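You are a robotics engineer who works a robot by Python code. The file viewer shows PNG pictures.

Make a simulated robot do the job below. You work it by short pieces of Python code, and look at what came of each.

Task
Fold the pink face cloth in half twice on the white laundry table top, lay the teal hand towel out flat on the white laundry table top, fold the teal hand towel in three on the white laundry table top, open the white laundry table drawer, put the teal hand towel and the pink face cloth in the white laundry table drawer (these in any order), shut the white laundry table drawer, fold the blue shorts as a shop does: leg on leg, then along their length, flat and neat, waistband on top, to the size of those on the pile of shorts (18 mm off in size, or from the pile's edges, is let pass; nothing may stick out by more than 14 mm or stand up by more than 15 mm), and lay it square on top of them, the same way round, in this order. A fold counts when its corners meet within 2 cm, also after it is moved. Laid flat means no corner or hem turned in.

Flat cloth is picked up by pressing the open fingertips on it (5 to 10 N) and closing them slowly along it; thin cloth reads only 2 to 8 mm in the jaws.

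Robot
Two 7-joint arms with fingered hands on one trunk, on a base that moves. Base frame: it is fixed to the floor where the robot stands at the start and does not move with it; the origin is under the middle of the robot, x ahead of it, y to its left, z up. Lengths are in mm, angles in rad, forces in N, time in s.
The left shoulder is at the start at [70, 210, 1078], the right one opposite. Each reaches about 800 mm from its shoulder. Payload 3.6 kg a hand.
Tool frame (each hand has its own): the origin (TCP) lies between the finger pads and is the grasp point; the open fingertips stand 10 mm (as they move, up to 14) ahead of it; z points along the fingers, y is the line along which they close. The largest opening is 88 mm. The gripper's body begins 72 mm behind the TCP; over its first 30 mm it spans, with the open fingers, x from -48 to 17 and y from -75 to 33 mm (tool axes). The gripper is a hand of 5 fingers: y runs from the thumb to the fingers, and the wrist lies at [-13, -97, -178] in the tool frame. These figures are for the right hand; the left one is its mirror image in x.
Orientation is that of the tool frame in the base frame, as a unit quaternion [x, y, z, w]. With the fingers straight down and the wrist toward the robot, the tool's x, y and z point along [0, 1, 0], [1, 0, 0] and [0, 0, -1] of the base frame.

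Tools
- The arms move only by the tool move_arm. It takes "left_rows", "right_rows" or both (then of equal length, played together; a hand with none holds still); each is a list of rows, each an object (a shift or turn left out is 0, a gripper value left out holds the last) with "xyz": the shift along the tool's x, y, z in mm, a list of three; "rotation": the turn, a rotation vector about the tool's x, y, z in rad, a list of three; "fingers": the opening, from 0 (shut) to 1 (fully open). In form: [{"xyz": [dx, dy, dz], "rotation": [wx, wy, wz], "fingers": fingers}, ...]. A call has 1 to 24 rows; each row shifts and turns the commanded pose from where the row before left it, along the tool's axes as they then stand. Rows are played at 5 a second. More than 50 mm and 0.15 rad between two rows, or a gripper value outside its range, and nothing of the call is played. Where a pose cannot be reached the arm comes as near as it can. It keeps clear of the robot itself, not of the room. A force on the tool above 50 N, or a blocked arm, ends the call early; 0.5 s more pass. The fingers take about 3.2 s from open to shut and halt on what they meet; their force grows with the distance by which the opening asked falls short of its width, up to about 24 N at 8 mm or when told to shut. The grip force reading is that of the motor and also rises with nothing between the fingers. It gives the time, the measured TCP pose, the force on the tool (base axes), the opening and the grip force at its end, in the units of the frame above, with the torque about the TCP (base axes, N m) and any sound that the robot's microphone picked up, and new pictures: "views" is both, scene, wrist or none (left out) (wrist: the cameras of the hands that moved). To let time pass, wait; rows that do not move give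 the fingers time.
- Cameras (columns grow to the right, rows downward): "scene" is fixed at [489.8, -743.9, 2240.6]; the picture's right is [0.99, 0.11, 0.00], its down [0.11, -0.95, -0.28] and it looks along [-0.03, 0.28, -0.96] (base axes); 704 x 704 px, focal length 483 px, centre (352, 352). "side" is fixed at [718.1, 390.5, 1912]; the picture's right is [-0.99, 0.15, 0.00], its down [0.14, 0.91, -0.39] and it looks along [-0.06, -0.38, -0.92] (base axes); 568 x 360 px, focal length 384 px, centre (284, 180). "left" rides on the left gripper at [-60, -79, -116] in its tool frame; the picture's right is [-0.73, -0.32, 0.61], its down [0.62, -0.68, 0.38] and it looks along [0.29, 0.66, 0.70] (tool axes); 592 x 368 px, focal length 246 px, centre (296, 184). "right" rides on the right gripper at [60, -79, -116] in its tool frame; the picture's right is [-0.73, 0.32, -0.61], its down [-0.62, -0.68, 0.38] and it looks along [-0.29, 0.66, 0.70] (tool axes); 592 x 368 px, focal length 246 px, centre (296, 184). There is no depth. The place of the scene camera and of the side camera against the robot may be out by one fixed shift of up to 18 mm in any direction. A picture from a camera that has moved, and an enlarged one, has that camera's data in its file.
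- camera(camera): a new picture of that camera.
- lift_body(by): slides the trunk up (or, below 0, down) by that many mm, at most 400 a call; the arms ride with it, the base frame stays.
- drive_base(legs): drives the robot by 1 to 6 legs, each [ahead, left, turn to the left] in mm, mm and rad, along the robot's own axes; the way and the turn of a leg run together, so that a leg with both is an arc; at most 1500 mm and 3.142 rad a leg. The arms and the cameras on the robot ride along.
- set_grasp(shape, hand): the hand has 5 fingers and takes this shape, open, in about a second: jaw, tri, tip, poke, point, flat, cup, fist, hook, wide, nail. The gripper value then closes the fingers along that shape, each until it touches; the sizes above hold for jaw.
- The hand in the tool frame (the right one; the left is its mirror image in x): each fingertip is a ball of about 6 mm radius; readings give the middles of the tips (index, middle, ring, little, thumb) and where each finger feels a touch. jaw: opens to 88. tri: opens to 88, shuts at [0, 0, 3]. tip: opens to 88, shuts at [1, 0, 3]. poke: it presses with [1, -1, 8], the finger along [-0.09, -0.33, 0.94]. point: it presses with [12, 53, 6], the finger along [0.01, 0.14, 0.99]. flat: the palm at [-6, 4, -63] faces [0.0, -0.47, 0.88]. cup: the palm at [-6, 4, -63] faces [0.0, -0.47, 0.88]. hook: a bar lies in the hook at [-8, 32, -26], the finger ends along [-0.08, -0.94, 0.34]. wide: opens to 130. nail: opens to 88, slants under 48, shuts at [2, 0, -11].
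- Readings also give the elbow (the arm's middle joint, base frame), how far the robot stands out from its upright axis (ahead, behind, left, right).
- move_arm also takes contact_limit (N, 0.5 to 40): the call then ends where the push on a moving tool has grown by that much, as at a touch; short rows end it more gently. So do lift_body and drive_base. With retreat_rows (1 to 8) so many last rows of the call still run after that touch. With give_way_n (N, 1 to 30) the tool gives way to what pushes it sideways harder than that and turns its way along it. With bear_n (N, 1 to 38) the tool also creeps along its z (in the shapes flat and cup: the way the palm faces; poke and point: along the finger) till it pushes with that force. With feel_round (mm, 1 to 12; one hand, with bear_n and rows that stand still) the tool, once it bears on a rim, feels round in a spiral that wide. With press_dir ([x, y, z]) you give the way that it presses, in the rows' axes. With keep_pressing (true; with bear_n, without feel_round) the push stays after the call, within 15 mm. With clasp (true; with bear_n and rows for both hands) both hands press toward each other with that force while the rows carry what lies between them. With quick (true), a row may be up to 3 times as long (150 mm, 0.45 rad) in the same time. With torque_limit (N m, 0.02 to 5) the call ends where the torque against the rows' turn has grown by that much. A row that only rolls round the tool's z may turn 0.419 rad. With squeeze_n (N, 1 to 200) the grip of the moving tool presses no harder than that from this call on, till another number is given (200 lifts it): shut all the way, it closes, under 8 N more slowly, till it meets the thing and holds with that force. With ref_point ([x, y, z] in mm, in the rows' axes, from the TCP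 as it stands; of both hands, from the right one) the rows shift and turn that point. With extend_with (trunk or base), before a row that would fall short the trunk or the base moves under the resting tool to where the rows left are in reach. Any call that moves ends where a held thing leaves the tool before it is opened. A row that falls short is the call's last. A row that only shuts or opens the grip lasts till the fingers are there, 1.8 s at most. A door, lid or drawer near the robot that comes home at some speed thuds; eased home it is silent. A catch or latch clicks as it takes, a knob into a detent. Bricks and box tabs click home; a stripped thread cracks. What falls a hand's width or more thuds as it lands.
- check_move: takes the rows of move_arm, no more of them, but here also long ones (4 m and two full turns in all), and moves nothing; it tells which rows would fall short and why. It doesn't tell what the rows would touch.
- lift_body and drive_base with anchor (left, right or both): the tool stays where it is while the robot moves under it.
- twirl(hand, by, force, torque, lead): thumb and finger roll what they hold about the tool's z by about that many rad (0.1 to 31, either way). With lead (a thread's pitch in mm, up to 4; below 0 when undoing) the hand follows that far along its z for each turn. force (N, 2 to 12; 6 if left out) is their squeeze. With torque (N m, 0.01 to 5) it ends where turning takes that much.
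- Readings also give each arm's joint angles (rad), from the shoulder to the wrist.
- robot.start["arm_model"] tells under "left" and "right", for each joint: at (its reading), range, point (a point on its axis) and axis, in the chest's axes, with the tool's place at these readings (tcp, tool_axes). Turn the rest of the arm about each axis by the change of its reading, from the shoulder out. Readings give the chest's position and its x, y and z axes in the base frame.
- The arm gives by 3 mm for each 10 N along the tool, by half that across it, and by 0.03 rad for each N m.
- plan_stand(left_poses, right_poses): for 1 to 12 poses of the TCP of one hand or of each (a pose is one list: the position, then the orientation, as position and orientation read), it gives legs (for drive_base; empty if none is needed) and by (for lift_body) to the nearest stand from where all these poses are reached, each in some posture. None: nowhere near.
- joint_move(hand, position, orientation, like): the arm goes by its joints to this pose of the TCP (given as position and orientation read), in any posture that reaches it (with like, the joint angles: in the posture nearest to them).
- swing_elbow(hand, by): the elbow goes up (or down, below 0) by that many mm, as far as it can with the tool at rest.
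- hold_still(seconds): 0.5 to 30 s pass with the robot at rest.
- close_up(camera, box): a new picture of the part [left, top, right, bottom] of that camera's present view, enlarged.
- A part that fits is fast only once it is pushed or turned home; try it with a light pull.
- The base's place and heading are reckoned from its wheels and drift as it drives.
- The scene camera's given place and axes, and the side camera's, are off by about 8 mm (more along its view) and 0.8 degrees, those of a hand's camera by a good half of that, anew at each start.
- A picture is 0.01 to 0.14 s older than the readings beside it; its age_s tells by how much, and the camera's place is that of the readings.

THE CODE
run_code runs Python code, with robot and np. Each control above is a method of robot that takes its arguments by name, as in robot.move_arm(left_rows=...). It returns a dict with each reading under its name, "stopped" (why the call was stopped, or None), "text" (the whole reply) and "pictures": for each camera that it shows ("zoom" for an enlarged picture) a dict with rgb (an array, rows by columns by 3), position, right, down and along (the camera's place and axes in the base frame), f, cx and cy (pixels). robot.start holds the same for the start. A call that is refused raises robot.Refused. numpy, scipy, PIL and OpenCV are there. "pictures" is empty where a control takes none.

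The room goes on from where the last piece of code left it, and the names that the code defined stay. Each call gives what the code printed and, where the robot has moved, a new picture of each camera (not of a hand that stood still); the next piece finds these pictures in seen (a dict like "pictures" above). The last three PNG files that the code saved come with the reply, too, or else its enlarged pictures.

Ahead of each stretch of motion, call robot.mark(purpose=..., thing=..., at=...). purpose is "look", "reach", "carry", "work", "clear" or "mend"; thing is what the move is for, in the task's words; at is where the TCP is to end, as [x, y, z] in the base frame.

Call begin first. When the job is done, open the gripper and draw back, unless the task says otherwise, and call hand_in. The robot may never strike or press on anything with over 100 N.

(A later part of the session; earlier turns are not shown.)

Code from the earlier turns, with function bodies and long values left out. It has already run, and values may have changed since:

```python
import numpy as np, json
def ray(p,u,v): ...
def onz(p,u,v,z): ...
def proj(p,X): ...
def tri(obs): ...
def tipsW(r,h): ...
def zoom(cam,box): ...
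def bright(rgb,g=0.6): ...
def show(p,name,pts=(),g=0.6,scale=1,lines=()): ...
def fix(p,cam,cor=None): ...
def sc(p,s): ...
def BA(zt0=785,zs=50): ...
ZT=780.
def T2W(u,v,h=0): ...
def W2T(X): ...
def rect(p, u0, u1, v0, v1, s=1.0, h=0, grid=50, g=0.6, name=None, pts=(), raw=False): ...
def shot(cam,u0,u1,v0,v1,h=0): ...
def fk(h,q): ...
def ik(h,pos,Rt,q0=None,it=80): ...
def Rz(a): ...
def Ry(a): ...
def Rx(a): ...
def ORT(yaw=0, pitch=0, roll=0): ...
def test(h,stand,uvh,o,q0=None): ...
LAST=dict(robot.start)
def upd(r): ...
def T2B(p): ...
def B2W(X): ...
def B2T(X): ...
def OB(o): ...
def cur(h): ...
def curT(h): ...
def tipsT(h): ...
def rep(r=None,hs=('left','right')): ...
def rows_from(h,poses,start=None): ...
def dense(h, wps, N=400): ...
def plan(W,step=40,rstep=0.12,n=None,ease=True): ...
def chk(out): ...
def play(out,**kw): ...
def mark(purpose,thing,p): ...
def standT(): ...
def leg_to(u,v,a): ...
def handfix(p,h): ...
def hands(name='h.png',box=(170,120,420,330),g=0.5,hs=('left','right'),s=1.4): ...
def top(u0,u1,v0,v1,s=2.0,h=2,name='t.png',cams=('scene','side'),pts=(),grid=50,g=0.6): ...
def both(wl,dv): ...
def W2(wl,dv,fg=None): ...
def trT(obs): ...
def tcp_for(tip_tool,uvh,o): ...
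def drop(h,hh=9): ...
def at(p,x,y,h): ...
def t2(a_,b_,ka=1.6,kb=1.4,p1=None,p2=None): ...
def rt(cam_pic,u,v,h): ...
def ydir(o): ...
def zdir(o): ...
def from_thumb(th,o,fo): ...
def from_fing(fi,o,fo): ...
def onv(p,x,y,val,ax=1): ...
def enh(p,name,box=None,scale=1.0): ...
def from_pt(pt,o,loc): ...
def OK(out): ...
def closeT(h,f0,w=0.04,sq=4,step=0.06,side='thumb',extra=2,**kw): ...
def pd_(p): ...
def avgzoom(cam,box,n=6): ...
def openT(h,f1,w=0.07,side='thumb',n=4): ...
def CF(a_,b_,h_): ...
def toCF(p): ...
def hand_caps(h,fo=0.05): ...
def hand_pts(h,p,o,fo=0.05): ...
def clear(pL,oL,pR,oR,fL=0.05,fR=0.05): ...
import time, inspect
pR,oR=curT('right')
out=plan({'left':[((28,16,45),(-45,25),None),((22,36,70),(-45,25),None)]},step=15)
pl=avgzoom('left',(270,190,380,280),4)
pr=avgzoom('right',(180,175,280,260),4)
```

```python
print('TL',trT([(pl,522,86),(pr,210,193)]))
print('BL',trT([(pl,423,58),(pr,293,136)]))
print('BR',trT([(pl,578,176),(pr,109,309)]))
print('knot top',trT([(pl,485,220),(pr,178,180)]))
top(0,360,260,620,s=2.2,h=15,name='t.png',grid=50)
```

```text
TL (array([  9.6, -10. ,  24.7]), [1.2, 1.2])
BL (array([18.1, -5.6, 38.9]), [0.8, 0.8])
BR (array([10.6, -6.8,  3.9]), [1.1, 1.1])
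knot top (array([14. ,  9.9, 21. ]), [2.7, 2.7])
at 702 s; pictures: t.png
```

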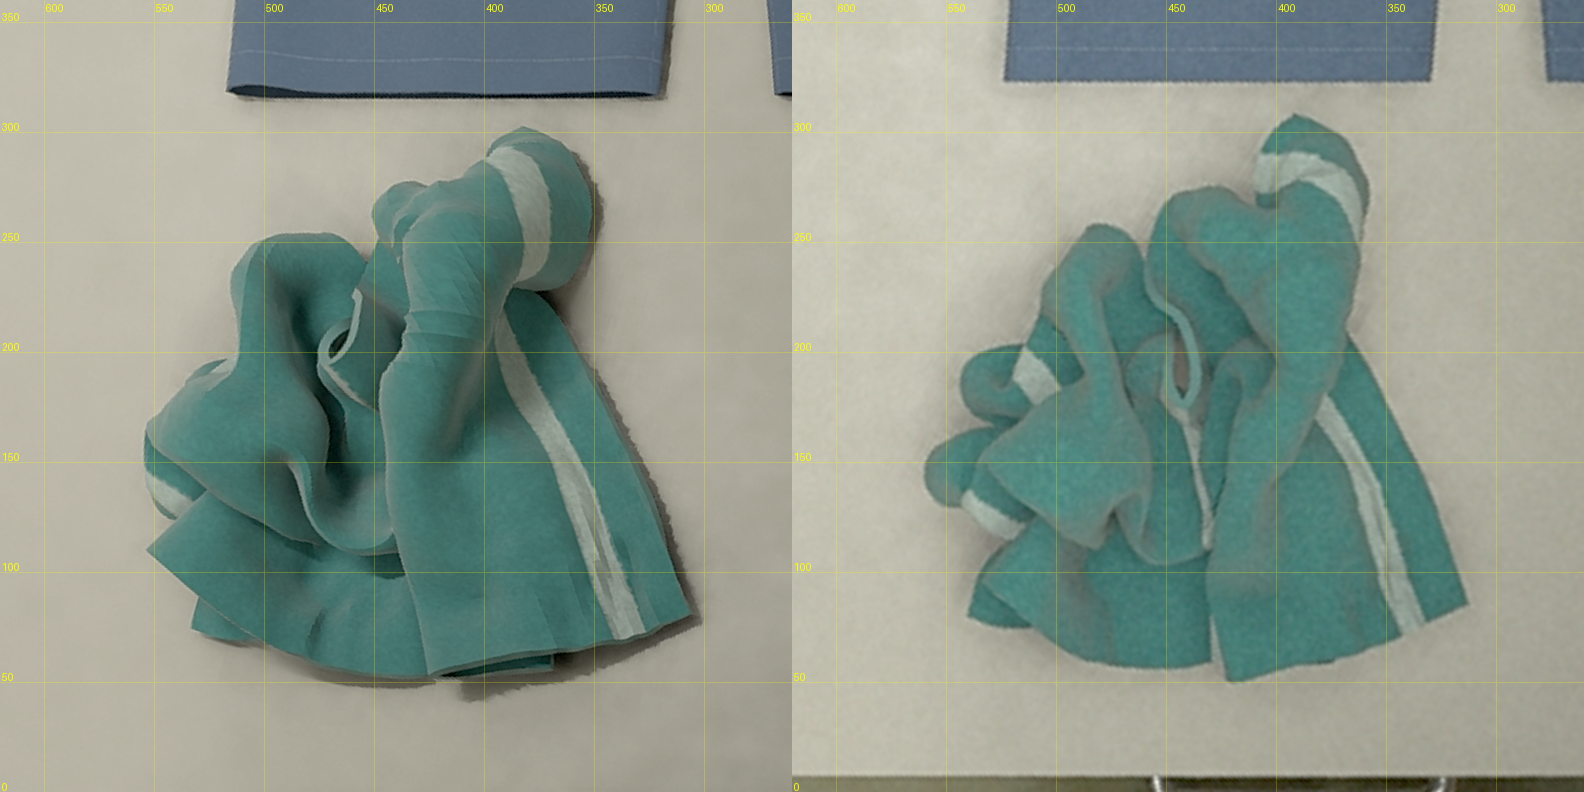

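```python
ps=avgzoom('scene',(372,185,468,275),8); pd=avgzoom('side',(238,200,348,300),8)
print(ps['rgb'].shape,pd['rgb'].shape)
show(ps,'a.png',g=0.55,scale=1.6); show(pd,'b.png',g=0.55,scale=2.2)
```

```text
(704, 704, 3) (360, 568, 3)
at 702 s; pictures: a.png, b.png
```

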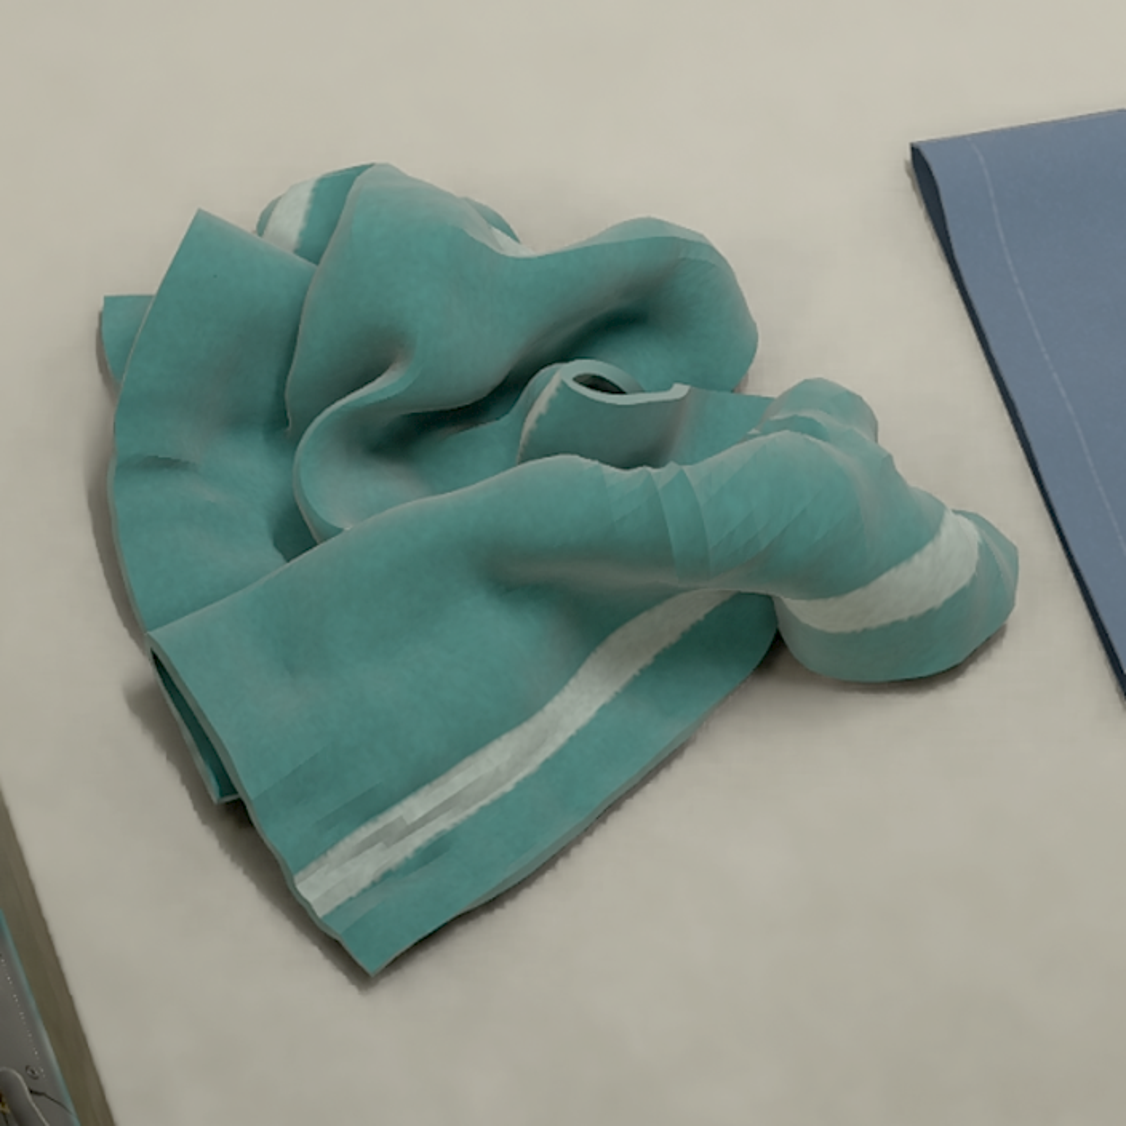

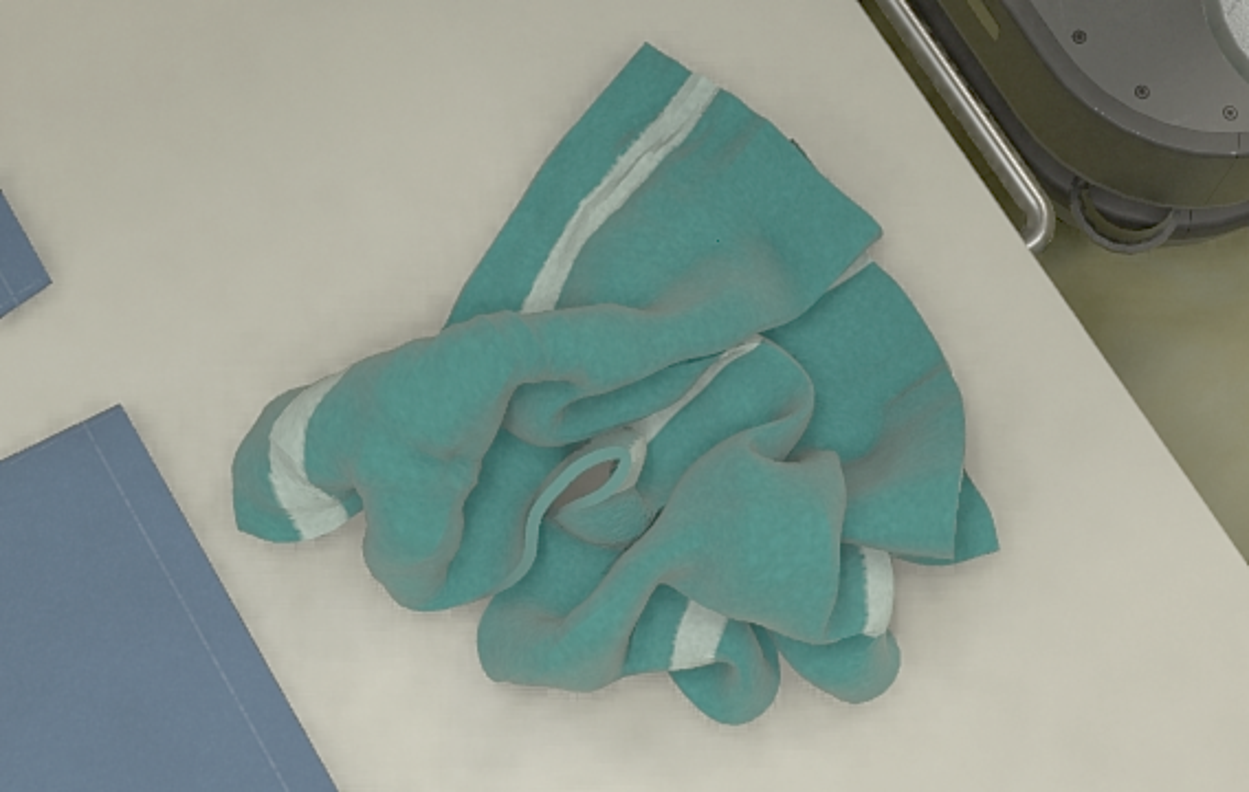

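```python
p3=avgzoom('right',(0,120,330,368),8)
pts=[T2W(9,109,-104),T2W(9,109,-30),T2W(200,115,-104),T2W(300,115,-104),T2W(400,115,-104),T2W(500,115,-104)]
show(p3,'a.png',g=0.35,scale=2.2)
for q in pts: print(np.round(W2T(q)), np.round(np.array(proj(p3,q))*2.2))
```

```text
[   9.  109. -104.] [ 95. 606.]
[  9. 109. -30.] [339. 348.]
[ 200.  115. -104.] [648. 715.]
[ 300.  115. -104.] [792. 746.]
[ 400.  115. -104.] [894. 769.]
[ 500.  115. -104.] [969. 785.]
at 702 s; pictures: a.png
```

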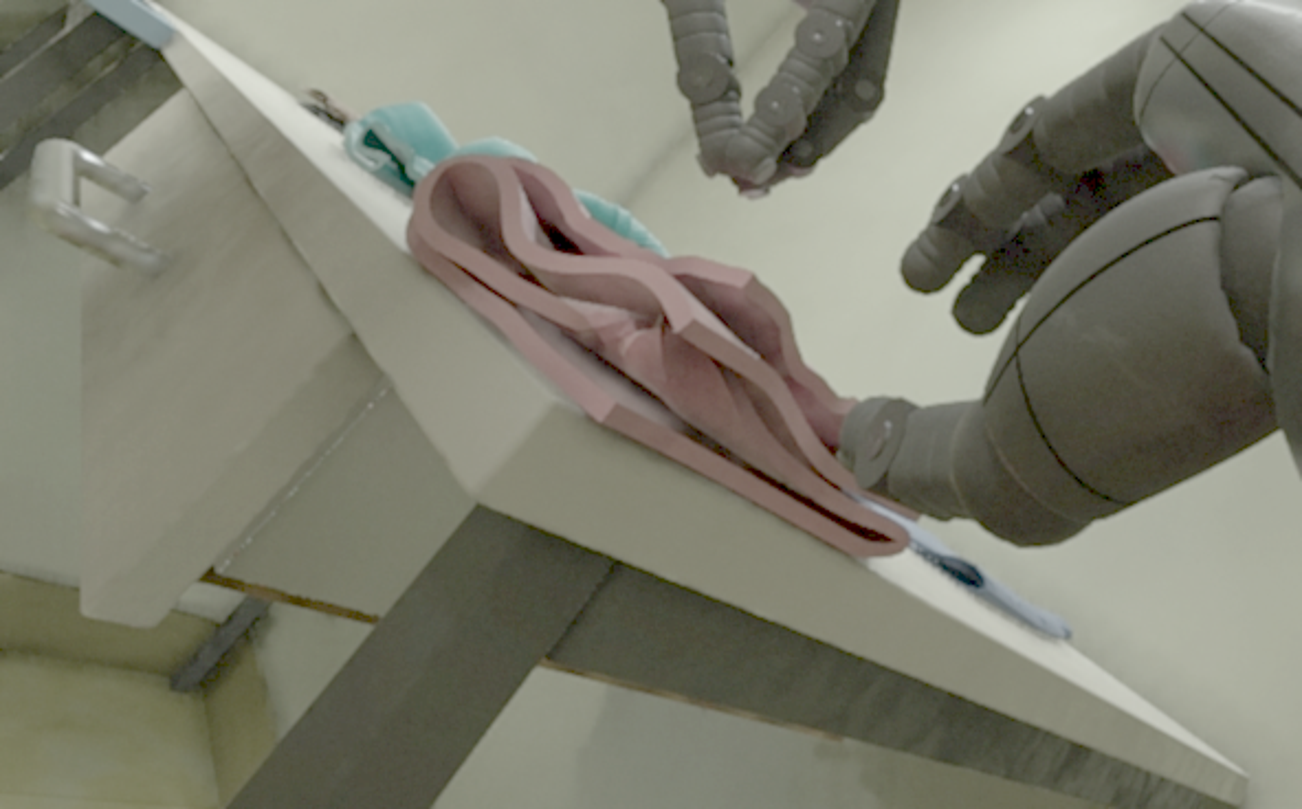

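```python
for xy in [(205,575),(375,618),(545,662),(838,738),(90,612),(150,622),(357,335),(390,378)]:
    print(xy,[onv(p3,xy[0]/2.2,xy[1]/2.2,vv,1) for vv in (109,120)])
```

```text
(205, 575) [array([ 23.6, 109. , -91.5]), array([ 28.3, 120. , -96.4])]
(375, 618) [array([ 70. , 109. , -91.6]), array([ 76.8, 120. , -96.4])]
(545, 662) [array([133.6, 109. , -91.9]), array([143.1, 120. , -96.7])]
(838, 738) [array([322.4, 109. , -92.9]), array([340. , 120. , -97.8])]
(90, 612) [array([   9.1,  109. , -105.4]), array([  13.2,  120. , -110.8])]
(150, 622) [array([  21.3,  109. , -104.9]), array([  26. ,  120. , -110.3])]
(357, 335) [array([  9.9, 109. , -25.1]), array([ 14.1, 120. , -27.1])]
(390, 378) [array([ 24.7, 109. , -31.2]), array([ 29.5, 120. , -33.4])]
at 702 s; pictures: none, as the robot has not moved
```

```python
def sd(x1,y1,x2,y2): return trT([(ps,x1/1.6,y1/1.6),(pd,x2/2.2,y2/2.2)])
print('A',sd(372,975,646,42))
print('fold1',sd(150,635,881,235))
print('B',sd(105,296,998,548))
print('fold2 apex',sd(198,209,953,557))
print('blue hem L',sd(912,144,121,405))
print('far tip',sd(1018,545,238,525))
for nm,xy in dict(Bedge=(963,470),Bshort=(950,565)).items(): print(nm,at(pd,xy[0]/2.2,xy[1]/2.2,6))
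print(at(ps,100/1.6,345/1.6,6),at(ps,118/1.6,380/1.6,6),at(ps,152/1.6,296/1.6,6))
```

```text
A (array([ 83.6, 309.6,   6.2]), [0.0, 0.0])
fold1 (array([ 52.5, 422.7,  19. ]), [0.3, 0.3])
B (array([ 77.6, 539.1,   5. ]), [0.4, 0.4])
fold2 apex (array([101.2, 536.1,  43.7]), [0.0, 0.0])
blue hem L (array([282.7, 397.5, 191.2]), [43.7, 43.7])
far tip (array([307.5, 388.2,   4.8]), [0.1, 0.1])
Bedge [ 73.  509.2   6. ]
Bshort [ 96.3 534.9   6. ]
[ 70.8 523.6   6. ] [ 72.3 511.1   6. ] [ 90.3 534.9   6. ]
at 702 s; pictures: none, as the robot has not moved
```

```python
import dis
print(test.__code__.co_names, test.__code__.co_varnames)
t0=time.time(); print(test('right',(-400,450,0,1074),(83,310,10),(64,4,0))); print(time.time()-t0)
print(test('left',(-300,450,0,1074),(290,215,10),(-60,-4,0)))
print({k_:v_ for k_,v_ in LAST.items() if k_ not in('pictures','text')}.keys())
print(LAST['text'][:2500])
print([ (j['range']) for j in robot.start['arm_model']['right']['joints']] if 'joints' in robot.start['arm_model']['right'] else robot.start['arm_model']['right'])
```

```text
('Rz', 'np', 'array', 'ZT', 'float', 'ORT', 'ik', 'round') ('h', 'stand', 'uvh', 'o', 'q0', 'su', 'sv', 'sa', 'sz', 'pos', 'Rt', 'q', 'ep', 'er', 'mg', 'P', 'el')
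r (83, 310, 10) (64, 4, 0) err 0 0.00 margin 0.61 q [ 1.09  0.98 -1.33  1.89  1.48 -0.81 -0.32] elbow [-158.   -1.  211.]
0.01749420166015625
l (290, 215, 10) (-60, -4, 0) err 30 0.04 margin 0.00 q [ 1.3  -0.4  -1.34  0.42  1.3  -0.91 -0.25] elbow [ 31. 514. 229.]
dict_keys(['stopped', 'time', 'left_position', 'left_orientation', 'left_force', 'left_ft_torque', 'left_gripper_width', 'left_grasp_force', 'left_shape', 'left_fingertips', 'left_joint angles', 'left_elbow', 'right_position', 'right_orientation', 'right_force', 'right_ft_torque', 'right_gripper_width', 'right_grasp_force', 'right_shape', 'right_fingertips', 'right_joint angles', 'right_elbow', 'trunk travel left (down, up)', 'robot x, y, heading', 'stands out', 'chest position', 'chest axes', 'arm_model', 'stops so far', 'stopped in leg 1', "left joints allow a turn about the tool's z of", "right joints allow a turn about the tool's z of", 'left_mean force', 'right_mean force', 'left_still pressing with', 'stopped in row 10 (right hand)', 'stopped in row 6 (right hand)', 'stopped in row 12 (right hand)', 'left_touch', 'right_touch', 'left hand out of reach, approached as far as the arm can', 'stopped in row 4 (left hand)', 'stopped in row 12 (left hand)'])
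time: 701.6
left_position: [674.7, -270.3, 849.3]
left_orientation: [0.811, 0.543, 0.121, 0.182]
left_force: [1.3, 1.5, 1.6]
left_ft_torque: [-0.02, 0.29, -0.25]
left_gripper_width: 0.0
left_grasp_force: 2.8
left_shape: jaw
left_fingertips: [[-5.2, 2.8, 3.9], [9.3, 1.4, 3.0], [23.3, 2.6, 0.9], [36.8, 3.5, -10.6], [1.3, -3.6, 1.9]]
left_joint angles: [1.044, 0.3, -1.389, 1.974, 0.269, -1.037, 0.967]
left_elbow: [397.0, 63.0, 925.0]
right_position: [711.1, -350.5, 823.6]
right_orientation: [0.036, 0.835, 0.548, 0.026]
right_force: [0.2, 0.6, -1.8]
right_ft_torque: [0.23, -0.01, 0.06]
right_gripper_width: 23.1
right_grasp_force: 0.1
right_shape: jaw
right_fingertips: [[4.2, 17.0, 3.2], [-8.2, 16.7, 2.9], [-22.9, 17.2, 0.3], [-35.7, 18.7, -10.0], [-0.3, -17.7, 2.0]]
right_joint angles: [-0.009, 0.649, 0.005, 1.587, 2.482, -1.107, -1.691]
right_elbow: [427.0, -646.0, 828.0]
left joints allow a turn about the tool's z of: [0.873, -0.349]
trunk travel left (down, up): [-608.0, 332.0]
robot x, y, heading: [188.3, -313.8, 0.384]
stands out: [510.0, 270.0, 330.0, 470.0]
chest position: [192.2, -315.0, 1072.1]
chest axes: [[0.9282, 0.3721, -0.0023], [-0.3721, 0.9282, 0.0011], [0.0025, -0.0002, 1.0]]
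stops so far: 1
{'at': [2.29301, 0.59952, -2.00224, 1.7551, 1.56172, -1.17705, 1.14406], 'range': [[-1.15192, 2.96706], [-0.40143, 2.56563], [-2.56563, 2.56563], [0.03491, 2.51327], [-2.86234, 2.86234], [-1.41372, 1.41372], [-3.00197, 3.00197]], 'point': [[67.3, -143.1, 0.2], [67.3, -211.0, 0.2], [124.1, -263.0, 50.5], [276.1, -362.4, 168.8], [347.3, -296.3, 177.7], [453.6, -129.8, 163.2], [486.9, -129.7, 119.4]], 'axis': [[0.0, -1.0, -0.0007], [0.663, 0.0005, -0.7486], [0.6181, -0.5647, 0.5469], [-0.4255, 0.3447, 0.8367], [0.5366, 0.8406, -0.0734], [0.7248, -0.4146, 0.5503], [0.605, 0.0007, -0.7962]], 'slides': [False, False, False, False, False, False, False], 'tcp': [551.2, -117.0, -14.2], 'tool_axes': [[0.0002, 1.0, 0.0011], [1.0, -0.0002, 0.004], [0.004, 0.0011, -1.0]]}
at 702 s; pictures: none, as the robot has not moved
```

```python
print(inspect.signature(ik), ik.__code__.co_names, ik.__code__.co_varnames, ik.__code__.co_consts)
dis.dis(test)
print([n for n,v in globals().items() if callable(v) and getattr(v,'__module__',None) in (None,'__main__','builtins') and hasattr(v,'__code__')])
```

```text
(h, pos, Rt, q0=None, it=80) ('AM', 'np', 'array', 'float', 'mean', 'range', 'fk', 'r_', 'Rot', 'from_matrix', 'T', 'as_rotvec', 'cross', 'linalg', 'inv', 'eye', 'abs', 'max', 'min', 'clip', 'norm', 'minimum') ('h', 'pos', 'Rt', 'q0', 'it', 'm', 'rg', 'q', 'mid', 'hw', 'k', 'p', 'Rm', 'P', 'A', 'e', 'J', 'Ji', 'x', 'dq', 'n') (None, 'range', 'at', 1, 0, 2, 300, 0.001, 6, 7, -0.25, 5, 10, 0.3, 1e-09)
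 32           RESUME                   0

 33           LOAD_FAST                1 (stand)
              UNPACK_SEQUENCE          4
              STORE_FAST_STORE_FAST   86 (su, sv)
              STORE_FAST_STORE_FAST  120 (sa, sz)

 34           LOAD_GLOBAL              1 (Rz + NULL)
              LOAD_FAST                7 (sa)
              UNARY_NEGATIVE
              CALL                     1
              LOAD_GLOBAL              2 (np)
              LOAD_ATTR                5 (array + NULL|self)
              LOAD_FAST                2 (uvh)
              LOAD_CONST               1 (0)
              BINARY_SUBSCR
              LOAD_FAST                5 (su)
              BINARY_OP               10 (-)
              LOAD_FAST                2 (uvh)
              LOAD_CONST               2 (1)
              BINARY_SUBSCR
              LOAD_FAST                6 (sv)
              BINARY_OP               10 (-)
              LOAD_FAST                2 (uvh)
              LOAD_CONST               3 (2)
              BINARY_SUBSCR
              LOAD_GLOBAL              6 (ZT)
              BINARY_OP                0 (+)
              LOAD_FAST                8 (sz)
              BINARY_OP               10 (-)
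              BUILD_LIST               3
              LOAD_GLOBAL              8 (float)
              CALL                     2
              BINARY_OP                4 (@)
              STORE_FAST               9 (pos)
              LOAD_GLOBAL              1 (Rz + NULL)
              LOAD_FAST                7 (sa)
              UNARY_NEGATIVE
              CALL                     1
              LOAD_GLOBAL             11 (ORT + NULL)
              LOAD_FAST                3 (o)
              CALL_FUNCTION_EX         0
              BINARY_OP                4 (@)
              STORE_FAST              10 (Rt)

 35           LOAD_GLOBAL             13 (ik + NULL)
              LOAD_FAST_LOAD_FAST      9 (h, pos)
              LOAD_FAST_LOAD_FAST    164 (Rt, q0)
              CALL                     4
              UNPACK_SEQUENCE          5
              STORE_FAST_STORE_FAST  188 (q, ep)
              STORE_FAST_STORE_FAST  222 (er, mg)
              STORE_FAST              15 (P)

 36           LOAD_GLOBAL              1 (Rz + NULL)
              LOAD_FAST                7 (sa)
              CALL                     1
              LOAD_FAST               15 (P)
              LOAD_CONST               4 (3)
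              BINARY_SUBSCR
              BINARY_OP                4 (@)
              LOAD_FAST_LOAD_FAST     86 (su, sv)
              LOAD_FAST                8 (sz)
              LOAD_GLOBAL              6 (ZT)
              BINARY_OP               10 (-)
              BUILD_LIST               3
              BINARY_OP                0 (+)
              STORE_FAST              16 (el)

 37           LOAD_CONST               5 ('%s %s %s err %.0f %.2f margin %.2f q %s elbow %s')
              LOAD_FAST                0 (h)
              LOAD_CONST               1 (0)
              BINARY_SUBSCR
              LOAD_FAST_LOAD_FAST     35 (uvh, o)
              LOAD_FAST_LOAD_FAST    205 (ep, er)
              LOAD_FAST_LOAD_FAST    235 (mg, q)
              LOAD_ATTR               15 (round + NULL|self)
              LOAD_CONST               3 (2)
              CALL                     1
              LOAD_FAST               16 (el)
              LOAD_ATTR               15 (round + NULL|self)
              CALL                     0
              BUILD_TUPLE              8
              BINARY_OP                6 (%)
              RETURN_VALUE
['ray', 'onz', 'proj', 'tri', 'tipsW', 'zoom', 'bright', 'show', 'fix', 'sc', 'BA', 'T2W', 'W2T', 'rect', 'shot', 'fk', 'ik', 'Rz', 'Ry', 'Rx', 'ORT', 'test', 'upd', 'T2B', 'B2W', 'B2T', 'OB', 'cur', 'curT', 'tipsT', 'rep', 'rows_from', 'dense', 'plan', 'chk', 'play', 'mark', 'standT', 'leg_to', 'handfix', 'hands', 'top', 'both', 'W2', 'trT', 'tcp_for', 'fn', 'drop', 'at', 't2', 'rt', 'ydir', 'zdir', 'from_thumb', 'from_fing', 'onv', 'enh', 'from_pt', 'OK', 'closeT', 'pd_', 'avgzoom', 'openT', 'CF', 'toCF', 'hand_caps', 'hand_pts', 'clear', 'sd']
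at 702 s; pictures: none, as the robot has not moved
```

```python
Q0={'right':np.array([0.8,0.7,-1.0,1.7,1.2,-0.8,-0.3])}
Q0['left']=np.array([1.04,0.3,-1.39,1.97,0.27,-1.04,0.97])
def ik_at(h,stand,uvh,o,q0=None,it=60):
    su,sv,sa,sz=stand
    pos=Rz(-sa)@np.array([uvh[0]-su,uvh[1]-sv,uvh[2]+ZT-sz],float)
    q,ep,er,mg,P=ik(h,pos,Rz(-sa)@ORT(*o),Q0[h] if q0 is None else q0,it)
    return q,ep,er,mg,np.array(P)
def ev(h,stand,path,verbose=False):
    q=None; worst=9
    for uvh,o in path:
        q,ep,er,mg,P=ik_at(h,stand,uvh,o,q)
        s=mg if (ep<2 and er<0.02) else -ep/50-er*3
        # elbow straightness and crude body distance
        s=min(s,q[3]-0.45)
        el,wr=P[3],P[5]
        dmin=min(np.hypot(max(abs(x[0]+20)-100,0),max(abs(x[1])-120,0)) for x in [el*t+wr*(1-t) for t in (0,.33,.66,1)]+[el*0.7+P[1]*0.3])
        s=min(s,(dmin-60)/100)
        if verbose: print(h[0],np.round(uvh),o,'err %.0f %.2f mg %.2f body %.0f'%(ep,er,mg,dmin),q.round(2),'el',el.round())
        worst=min(worst,s)
    return worst
ev('left',(-444,184,-0.013,1074),[((28,45,35),(-28,45,0)),((21,36,69),(-45,25,0)),((28,16,30),(-45,25,0))],True)
import itertools
def fold_paths(vs,ve,un,uf,oN,oF):
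    vm=(vs+ve)/2; r_=abs(ve-vs)/2
    mk=lambda u,os_:[((u,vs,10),os_[0]),((u,vm,r_),tuple((np.array(os_[0])+os_[1])/2)),((u,ve,20),os_[1])]
    return mk(un,oN),mk(uf,oF)
res=[]
t0=time.time()
# fold 1, b: left far (fingers outside), right near (thumb outside)
for su,sv,sa in itertools.product((-250,-300,-350),(330,400,470),(0,-0.3,-0.6)):
    N,F_=fold_paths(215,520,25,295,((60,4,0),(90,-20,-20)),((-60,-6,0),(-75,40,0)))
    stand=(su,sv,sa,1074)
    res.append((round(min(ev('right',stand,N),ev('left',stand,F_)),2),'b',stand,round(ev('right',stand,N),2),round(ev('left',stand,F_),2)))
for r_ in sorted(res,reverse=True)[:8]: print(r_)
print(time.time()-t0)
```

```text
l [28 45 35] (-28, 45, 0) err 0 0.00 mg 0.52 body 131 [ 0.4   0.15 -1.11  1.9  -0.61 -0.89  0.98] el [ 201.  230. -277.]
l [21 36 69] (-45, 25, 0) err 0 0.00 mg 0.37 body 209 [ 0.96  0.27 -1.31  1.94  0.27 -1.05  0.87] el [ 321.  265. -165.]
l [28 16 30] (-45, 25, 0) err 0 0.00 mg 0.46 body 196 [ 0.9   0.21 -1.35  1.81  0.19 -0.96  0.87] el [ 312.  246. -183.]
(np.float64(0.21), 'b', (-300, 470, -0.3, 1074), np.float64(0.21), np.float64(0.29))
(np.float64(0.12), 'b', (-350, 400, -0.3, 1074), np.float64(0.12), np.float64(0.24))
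(np.float64(0.11), 'b', (-300, 400, -0.3, 1074), np.float64(0.11), np.float64(0.32))
(np.float64(0.06), 'b', (-250, 400, -0.3, 1074), np.float64(0.06), np.float64(0.37))
(np.float64(0.05), 'b', (-350, 470, -0.6, 1074), np.float64(0.05), np.float64(0.35))
(np.float64(0.03), 'b', (-250, 470, -0.3, 1074), np.float64(0.03), np.float64(0.44))
(np.float64(0.01), 'b', (-300, 330, 0, 1074), np.float64(0.01), np.float64(0.15))
(np.float64(-0.34), 'b', (-350, 330, 0, 1074), np.float64(0.17), np.float64(-0.34))
4.007964372634888
at 702 s; pictures: none, as the robot has not moved
```

```python
res=[]
for su,sv,sa,sz in itertools.product((-300,-330,-360),(410,440,470),(0,-0.15,-0.3),(1074,1130)):
    stand=(su,sv,sa,sz)
    N,F_=fold_paths(205,510,25,295,((60,4,0),(85,-20,-20)),((-60,-6,0),(-75,40,0)))
    PR=[((90,325,10),(64,4,0)),((110,200,280),(45,25,0)),((200,200,380),(35,30,0)),((310,200,330),(35,30,0)),((150,200,170),(35,30,0)),((25,200,15),(35,30,0))]
    PL=[((90,525,10),(-55,4,0)),((200,680,380),(-35,30,0)),((310,680,330),(-35,30,0)),((150,680,170),(-35,30,0)),((25,680,15),(-35,30,0))]
    s_=[ev('right',stand,N),ev('left',stand,F_),ev('right',stand,PR),ev('left',stand,PL)]
    res.append((round(float(min(s_)),2),stand,[round(float(x),2) for x in s_]))
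for r_ in sorted(res,reverse=True)[:12]: print(r_)
```

```text
(0.07, (-330, 440, -0.3, 1074), [0.25, 0.13, 0.25, 0.07])
(0.05, (-300, 410, -0.15, 1074), [0.13, 0.26, 0.05, 0.09])
(0.01, (-300, 410, -0.3, 1130), [0.17, 0.32, 0.27, 0.01])
(0.0, (-330, 410, -0.3, 1130), [0.18, 0.2, 0.35, 0.0])
(0.0, (-330, 410, -0.3, 1074), [0.16, 0.31, 0.21, 0.0])
(-0.05, (-360, 410, -0.3, 1074), [0.17, -0.05, 0.29, 0.1])
(-0.07, (-300, 440, -0.15, 1074), [0.09, -0.07, 0.1, 0.03])
(-0.17, (-330, 410, -0.15, 1074), [0.23, -0.17, 0.12, 0.15])
(-0.21, (-330, 470, -0.3, 1074), [0.3, -0.21, 0.3, 0.01])
(-0.26, (-330, 440, -0.3, 1130), [0.27, -0.26, 0.39, 0.17])
(-0.29, (-300, 440, -0.3, 1074), [0.21, 0.4, 0.17, -0.29])
(-0.29, (-360, 410, -0.3, 1130), [0.18, -0.29, 0.43, 0.03])
at 702 s; pictures: none, as the robot has not moved
```

```python
stand=(-335,435,-0.27,1100)
N,F_=fold_paths(205,510,25,295,((60,4,0),(85,-20,-20)),((-60,-6,0),(-75,40,0)))
PR=[((90,325,10),(64,4,0)),((110,200,280),(45,25,0)),((200,200,380),(35,30,0)),((310,200,330),(35,30,0)),((150,200,170),(35,30,0)),((25,200,15),(35,30,0))]
PL=[((90,525,10),(-55,4,0)),((200,680,380),(-45,30,0)),((310,680,330),(-45,30,0)),((150,680,170),(-50,25,0)),((25,680,15),(-50,25,0))]
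for h_,p_ in (('right',N),('left',F_),('right',PR),('left',PL)): print(ev(h_,stand,p_,True))
```

```text
r [ 25 205  10] (60, 4, 0) err 0 0.00 mg 0.44 body 279 [ 0.84  1.03 -1.18  2.07  1.43 -0.85 -0.46] el [ 209. -460. -112.]
r [ 25. 358. 152.] (np.float64(72.5), np.float64(-8.0), np.float64(-10.0)) err 0 0.00 mg 0.31 body 256 [ 1.75  0.53 -1.68  2.2   1.45 -0.98  0.14] el [ 343. -341.   49.]
r [ 25 510  20] (85, -20, -20) err 0 0.00 mg 0.27 body 201 [ 1.49 -0.13 -1.86  1.81  1.05 -1.09  0.18] el [ 366. -143.  -30.]
0.2701009979606584
l [295 205  10] (-60, -6, 0) err 1 0.00 mg 0.15 body 187 [ 1.32 -0.25 -1.23  0.19  1.35 -0.9  -0.43] el [351. 107. -63.]
l [295. 358. 152.] (np.float64(-67.5), np.float64(17.0), np.float64(0.0)) err 0 0.00 mg 0.57 body 263 [ 1.22  0.67 -1.12  1.47  1.49 -0.85 -0.26] el [312. 381. -74.]
l [295 510  20] (-75, 40, 0) err 0 0.00 mg 0.32 body 228 [ 0.49  0.62 -0.26  1.18  1.97 -1.09 -1.42] el [ 211.  382. -210.]
-0.2561247315274621
r [ 90 325  10] (64, 4, 0) err 0 0.00 mg 0.54 body 250 [ 1.05  0.61 -1.38  1.86  1.29 -0.87 -0.24] el [ 302. -364. -128.]
r [110 200 280] (45, 25, 0) err 0 0.00 mg 0.49 body 289 [ 1.34  1.04 -1.02  2.02  1.72 -0.86 -0.11] el [ 244. -462.  -26.]
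r [200 200 380] (35, 30, 0) err 0 0.00 mg 0.53 body 276 [ 1.63  0.79 -1.12  1.68  1.63 -0.89  0.05] el [ 300. -411.   27.]
r [310 200 330] (35, 30, 0) err 0 0.00 mg 0.54 body 255 [ 1.51  0.48 -1.04  1.18  1.61 -0.88 -0.3 ] el [ 352. -330.   -2.]
r [150 200 170] (35, 30, 0) err 0 0.00 mg 0.49 body 282 [ 1.04  1.   -1.07  2.03  1.23 -0.56  0.11] el [ 236. -455.  -83.]
r [ 25 200  15] (35, 30, 0) err 0 0.00 mg 0.30 body 275 [ 0.35  1.2  -0.97  2.22  0.55 -0.2   0.4 ] el [ 129. -488. -120.]
0.2980160284575648
l [ 90 525  10] (-55, 4, 0) err 0 0.00 mg 0.18 body 279 [ 0.75  1.35 -1.26  2.34  0.78 -0.68  0.51] el [138. 503. -61.]
l [200 680 380] (-45, 30, 0) err 0 0.00 mg 0.49 body 304 [ 1.37  1.7  -0.84  1.91  2.07 -0.92 -0.27] el [ 54. 517.  23.]
l [310 680 330] (-45, 30, 0) err 0 0.00 mg 0.48 body 301 [ 1.19  1.38 -0.75  1.55  1.94 -0.93 -0.45] el [147. 507.  -8.]
l [150 680 170] (-50, 25, 0) err 0 0.00 mg 0.35 body 297 [ 1.64  1.93 -1.73  2.16  2.16 -0.55 -0.76] el [-15. 506.  -9.]
l [ 25 680  15] (-50, 25, 0) err 0 0.00 mg 0.16 body 258 [ 1.81  2.3  -2.41  2.27  2.17 -0.43 -1.37] el [-113.  450.  -67.]
0.1556375505710248
at 702 s; pictures: none, as the robot has not moved
```

```python
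stand=(-400,440,0,1074)
PR=[((90,325,10),(64,4,0)),((110,200,280),(45,25,0)),((200,200,380),(35,30,0)),((320,200,330),(35,30,0)),((150,200,170),(35,30,0)),((25,200,15),(40,35,0))]
PL=[((90,525,10),(-55,4,0)),((200,680,380),(-35,30,0)),((320,680,330),(-35,30,0)),((150,680,170),(-35,30,0)),((25,680,15),(-40,35,0))]
for h_,p_ in (('right',PR),('left',PL)): print(ev(h_,stand,p_,True))
print(standT(), leg_to(-400,440,0))
out=plan({'right':[((10,-40,110),(62,45),0.4),((20,55,150),(64,10),0.55)],
          'left':[((10,90,130),(-45,22),0.2),((-10,330,160),(-50,10),0.55)]},step=45,rstep=0.14)
chk(out);
```

```text
r [ 90 325  10] (64, 4, 0) err 0 0.00 mg 0.54 body 273 [ 1.02  0.89 -1.23  1.87  1.39 -0.87 -0.26] el [ 254. -433. -103.]
r [110 200 280] (45, 25, 0) err 0 0.00 mg 0.50 body 300 [ 1.28  1.3  -0.88  1.95  1.81 -0.91 -0.17] el [ 173. -500.  -12.]
r [200 200 380] (35, 30, 0) err 0 0.00 mg 0.45 body 288 [ 1.69  1.03 -1.11  1.58  1.68 -0.96 -0.03] el [ 245. -460.   34.]
r [320 200 330] (35, 30, 0) err 0 0.00 mg 0.47 body 269 [ 1.58  0.67 -1.    0.98  1.66 -0.95 -0.42] el [ 323. -383.   18.]
r [150 200 170] (35, 30, 0) err 0 0.00 mg 0.53 body 299 [ 1.02  1.3  -1.    1.99  1.4  -0.49  0.06] el [ 166. -500.  -42.]
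r [ 25 200  15] (40, 35, 0) err 0 0.00 mg 0.35 body 305 [ 0.43  1.52 -1.11  2.16  1.36  0.21 -0.23] el [  97. -516.  -33.]
0.3536779315078049
l [ 90 525  10] (-55, 4, 0) err 0 0.00 mg 0.58 body 271 [ 1.12  0.85 -1.38  1.93  1.15 -0.82  0.13] el [271. 421. -92.]
l [200 680 380] (-35, 30, 0) err 0 0.00 mg 0.46 body 287 [ 1.7   1.03 -1.12  1.57  1.69 -0.96 -0.03] el [244. 460.  36.]
l [320 680 330] (-35, 30, 0) err 0 0.00 mg 0.46 body 268 [ 1.57  0.67 -1.    0.98  1.67 -0.95 -0.43] el [322. 382.  18.]
l [150 680 170] (-35, 30, 0) err 0 0.00 mg 0.53 body 297 [ 1.02  1.3  -1.    1.98  1.41 -0.49  0.05] el [165. 499. -41.]
l [ 25 680  15] (-40, 35, 0) err 0 0.00 mg 0.36 body 303 [ 0.43  1.52 -1.12  2.16  1.34  0.21 -0.21] el [ 96. 515. -32.]
0.357435083768614
[-443.787  184.206   -0.013] [42.1, 256.1, 0.0133]
11 rows: every row is in reach
left fingertips at the last pose, as now bent (base frame): [[533.0, -18.0, 936.0], [539.0, -4.0, 937.0], [544.0, 7.0, 940.0], [551.0, 19.0, 951.0], [529.0, -10.0, 937.0]]
right fingertips at the last pose, as now bent (base frame): [[662.0, -235.0, 929.0], [676.0, -236.0, 929.0], [690.0, -237.0, 932.0], [703.0, -238.0, 942.0], [665.0, -270.0, 924.0]]
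at 702 s; pictures: scene, side
```

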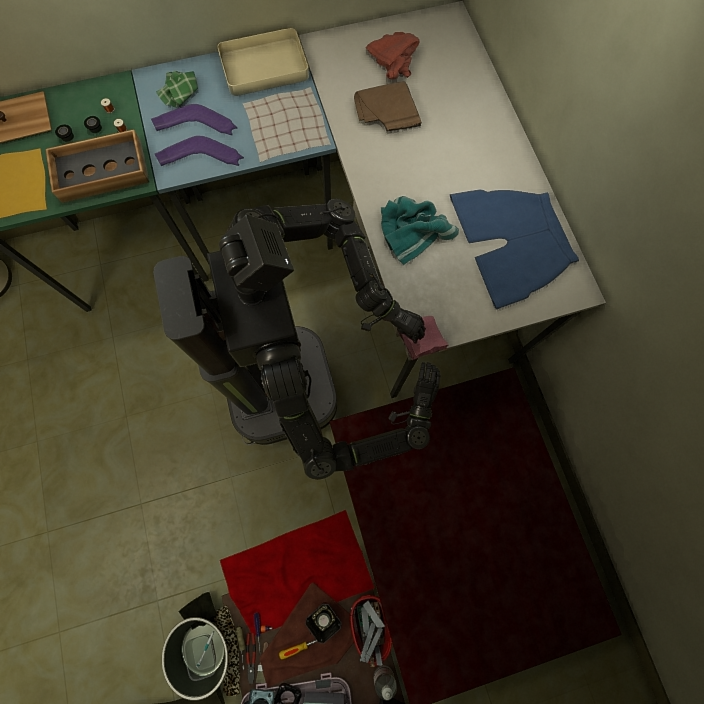

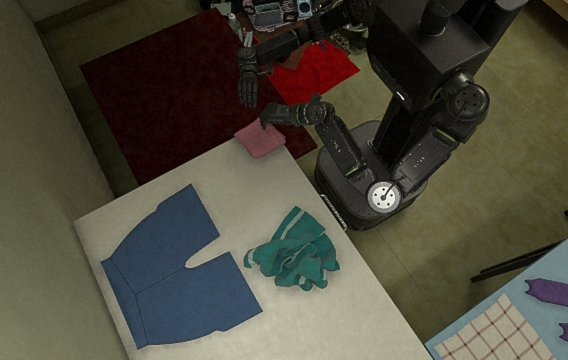

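```python
mark('reach','teal hand towel',(64,311,150))
if OK(out):
    r=play(out); rep(r)
    r=robot.drive_base(legs=[leg_to(-400,440,0)]); upd(r); print(r['stopped']); rep(r); print(standT())
```

```text
11 rows: every row is in reach
left fingertips at the last pose, as now bent (base frame): [[533.0, -18.0, 936.0], [539.0, -4.0, 937.0], [544.0, 7.0, 940.0], [551.0, 19.0, 951.0], [529.0, -10.0, 937.0]]
right fingertips at the last pose, as now bent (base frame): [[662.0, -235.0, 929.0], [676.0, -236.0, 929.0], [690.0, -237.0, 932.0], [703.0, -238.0, 942.0], [665.0, -270.0, 924.0]]
left T [ -9.7 329.7 159.3] o [-50.1  10.2   0.1] F [0.5, 0.4, 1.5] w 46.5 g 0.0 q [ 1.24  1.25 -1.1   2.33  1.41 -0.95  0.25]
right T [ 20.1  55.8 149. ] o [63.9  9.6 -0.2] F [-0.7, -0.4, -0.6] w 46.2 g 0.0 q [ 0.94  0.92 -0.74  2.09  1.5  -1.2  -0.16]
t 705.2 chest z 1072.3
None
left T [ 34.3 598.3 159.7] o [-49.1  10.3   0.1] F [-0.5, 0.3, 0.5] w 46.5 g 0.1 q [ 1.24  1.25 -1.1   2.33  1.41 -0.95  0.25]
right T [ 68.5 325.2 149.3] o [64.7  9.8 -0. ] F [-0.1, -0.6, -0.2] w 46.2 g 0.0 q [ 0.94  0.92 -0.74  2.09  1.5  -1.2  -0.16]
t 707.5 chest z 1072.3
[-397.846  443.093    0.001]
at 707 s; pictures: scene, right, left, side
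```

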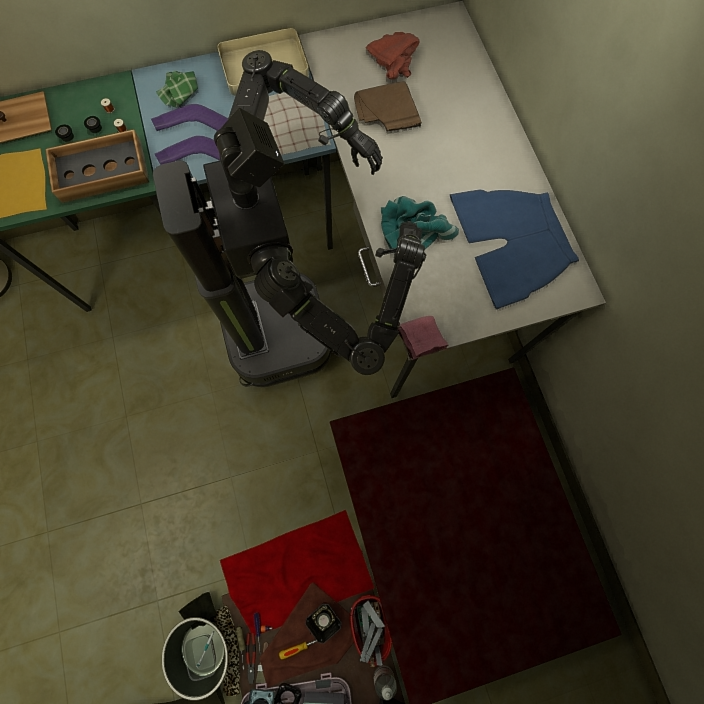

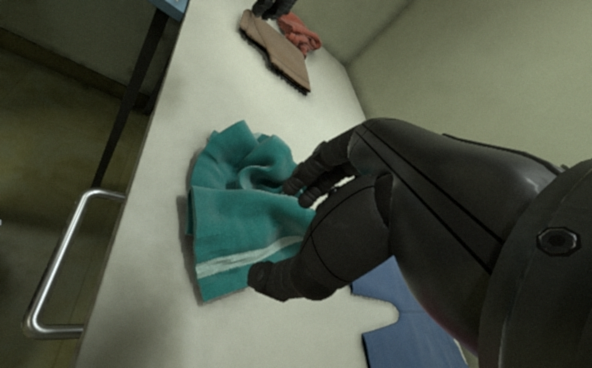

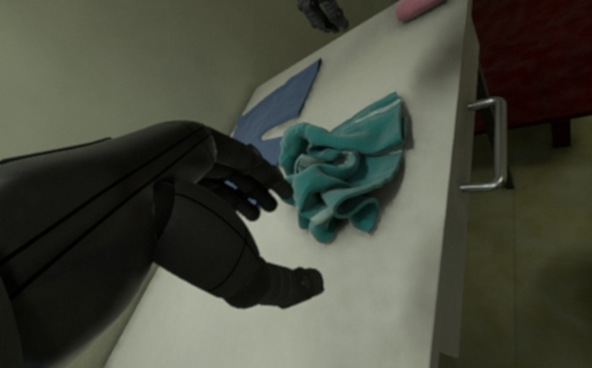

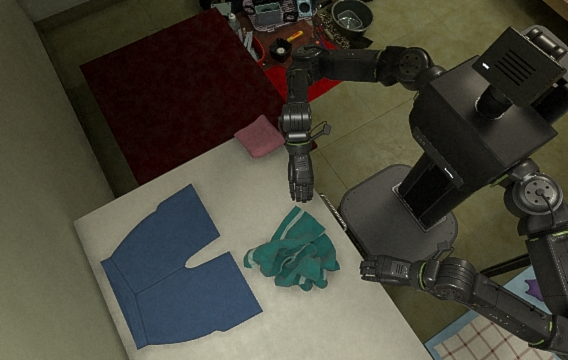

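```python
pr=avgzoom('right',(150,110,330,320),4); pl=avgzoom('left',(270,80,420,250),4)
show(pr,'a.png',g=0.5,scale=2,pts=[T2B((83.6,309.6,6.2)),T2B((77.6,539.1,5)),T2B((101.2,536.1,43.7)),T2B((52.5,422.7,19))])
show(pl,'b.png',g=0.5,scale=2,pts=[T2B((83.6,309.6,6.2)),T2B((77.6,539.1,5)),T2B((101.2,536.1,43.7)),T2B((52.5,422.7,19))])
```

```text
at 707 s; pictures: a.png, b.png
```

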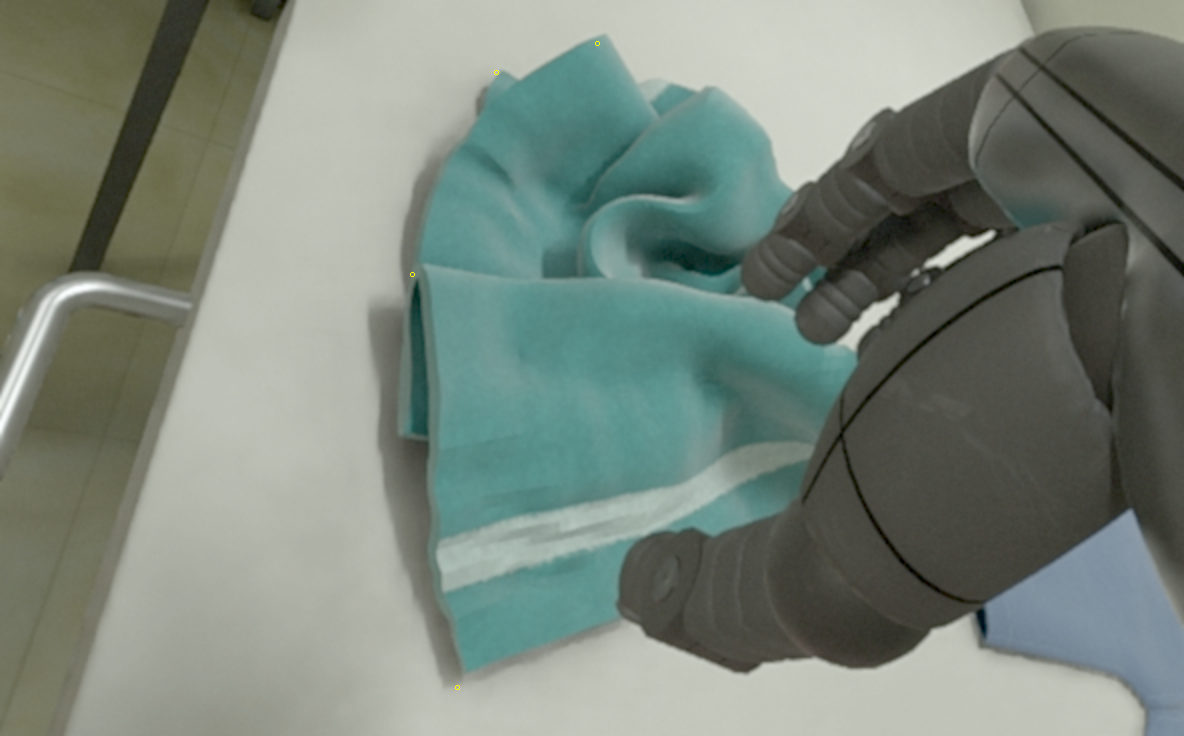

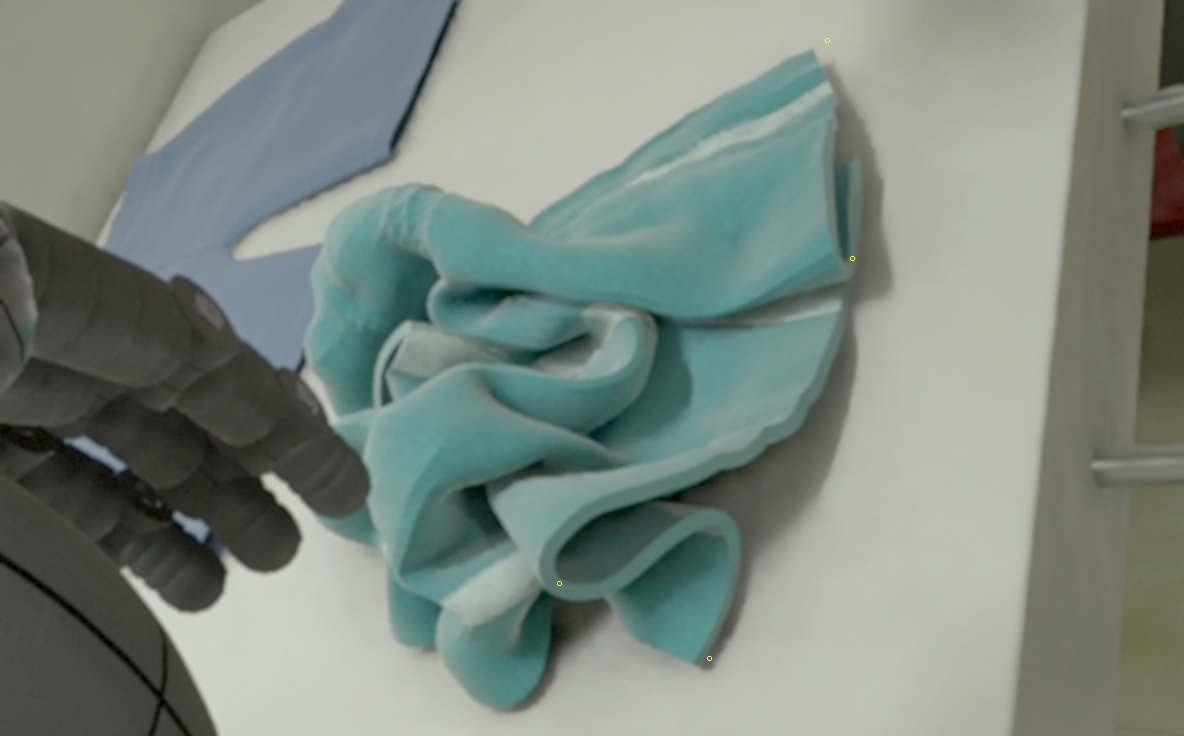

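```python
p2=avgzoom('left',(305,185,395,250),8)
show(p2,'a.png',g=0.4,scale=2)
for nm,(x1,y1,x2,y2) in dict(A=(465,672,815,52),B=(500,70,706,666),apex=(606,37,548,590)).items():
    print(nm,trT([(pr,x1/2,y1/2),(pl,x2/2,y2/2)]), at(pr,x1/2,y1/2,6), at(pl,x2/2,y2/2,6))
```

```text
A (array([ 86.4, 313.5,   6.2]), [1.0, 1.0]) [ 85.4 313.4   6. ] [ 87.8 312.9   6. ]
B (array([ 78.5, 541.1,   5. ]), [0.3, 0.3]) [ 78.4 540.1   6. ] [ 77.6 541.5   6. ]
apex (array([103.1, 538.9,  46. ]), [0.6, 0.6]) [128.1 593.5   6. ] [136.1 521.7   6. ]
at 707 s; pictures: a.png
```

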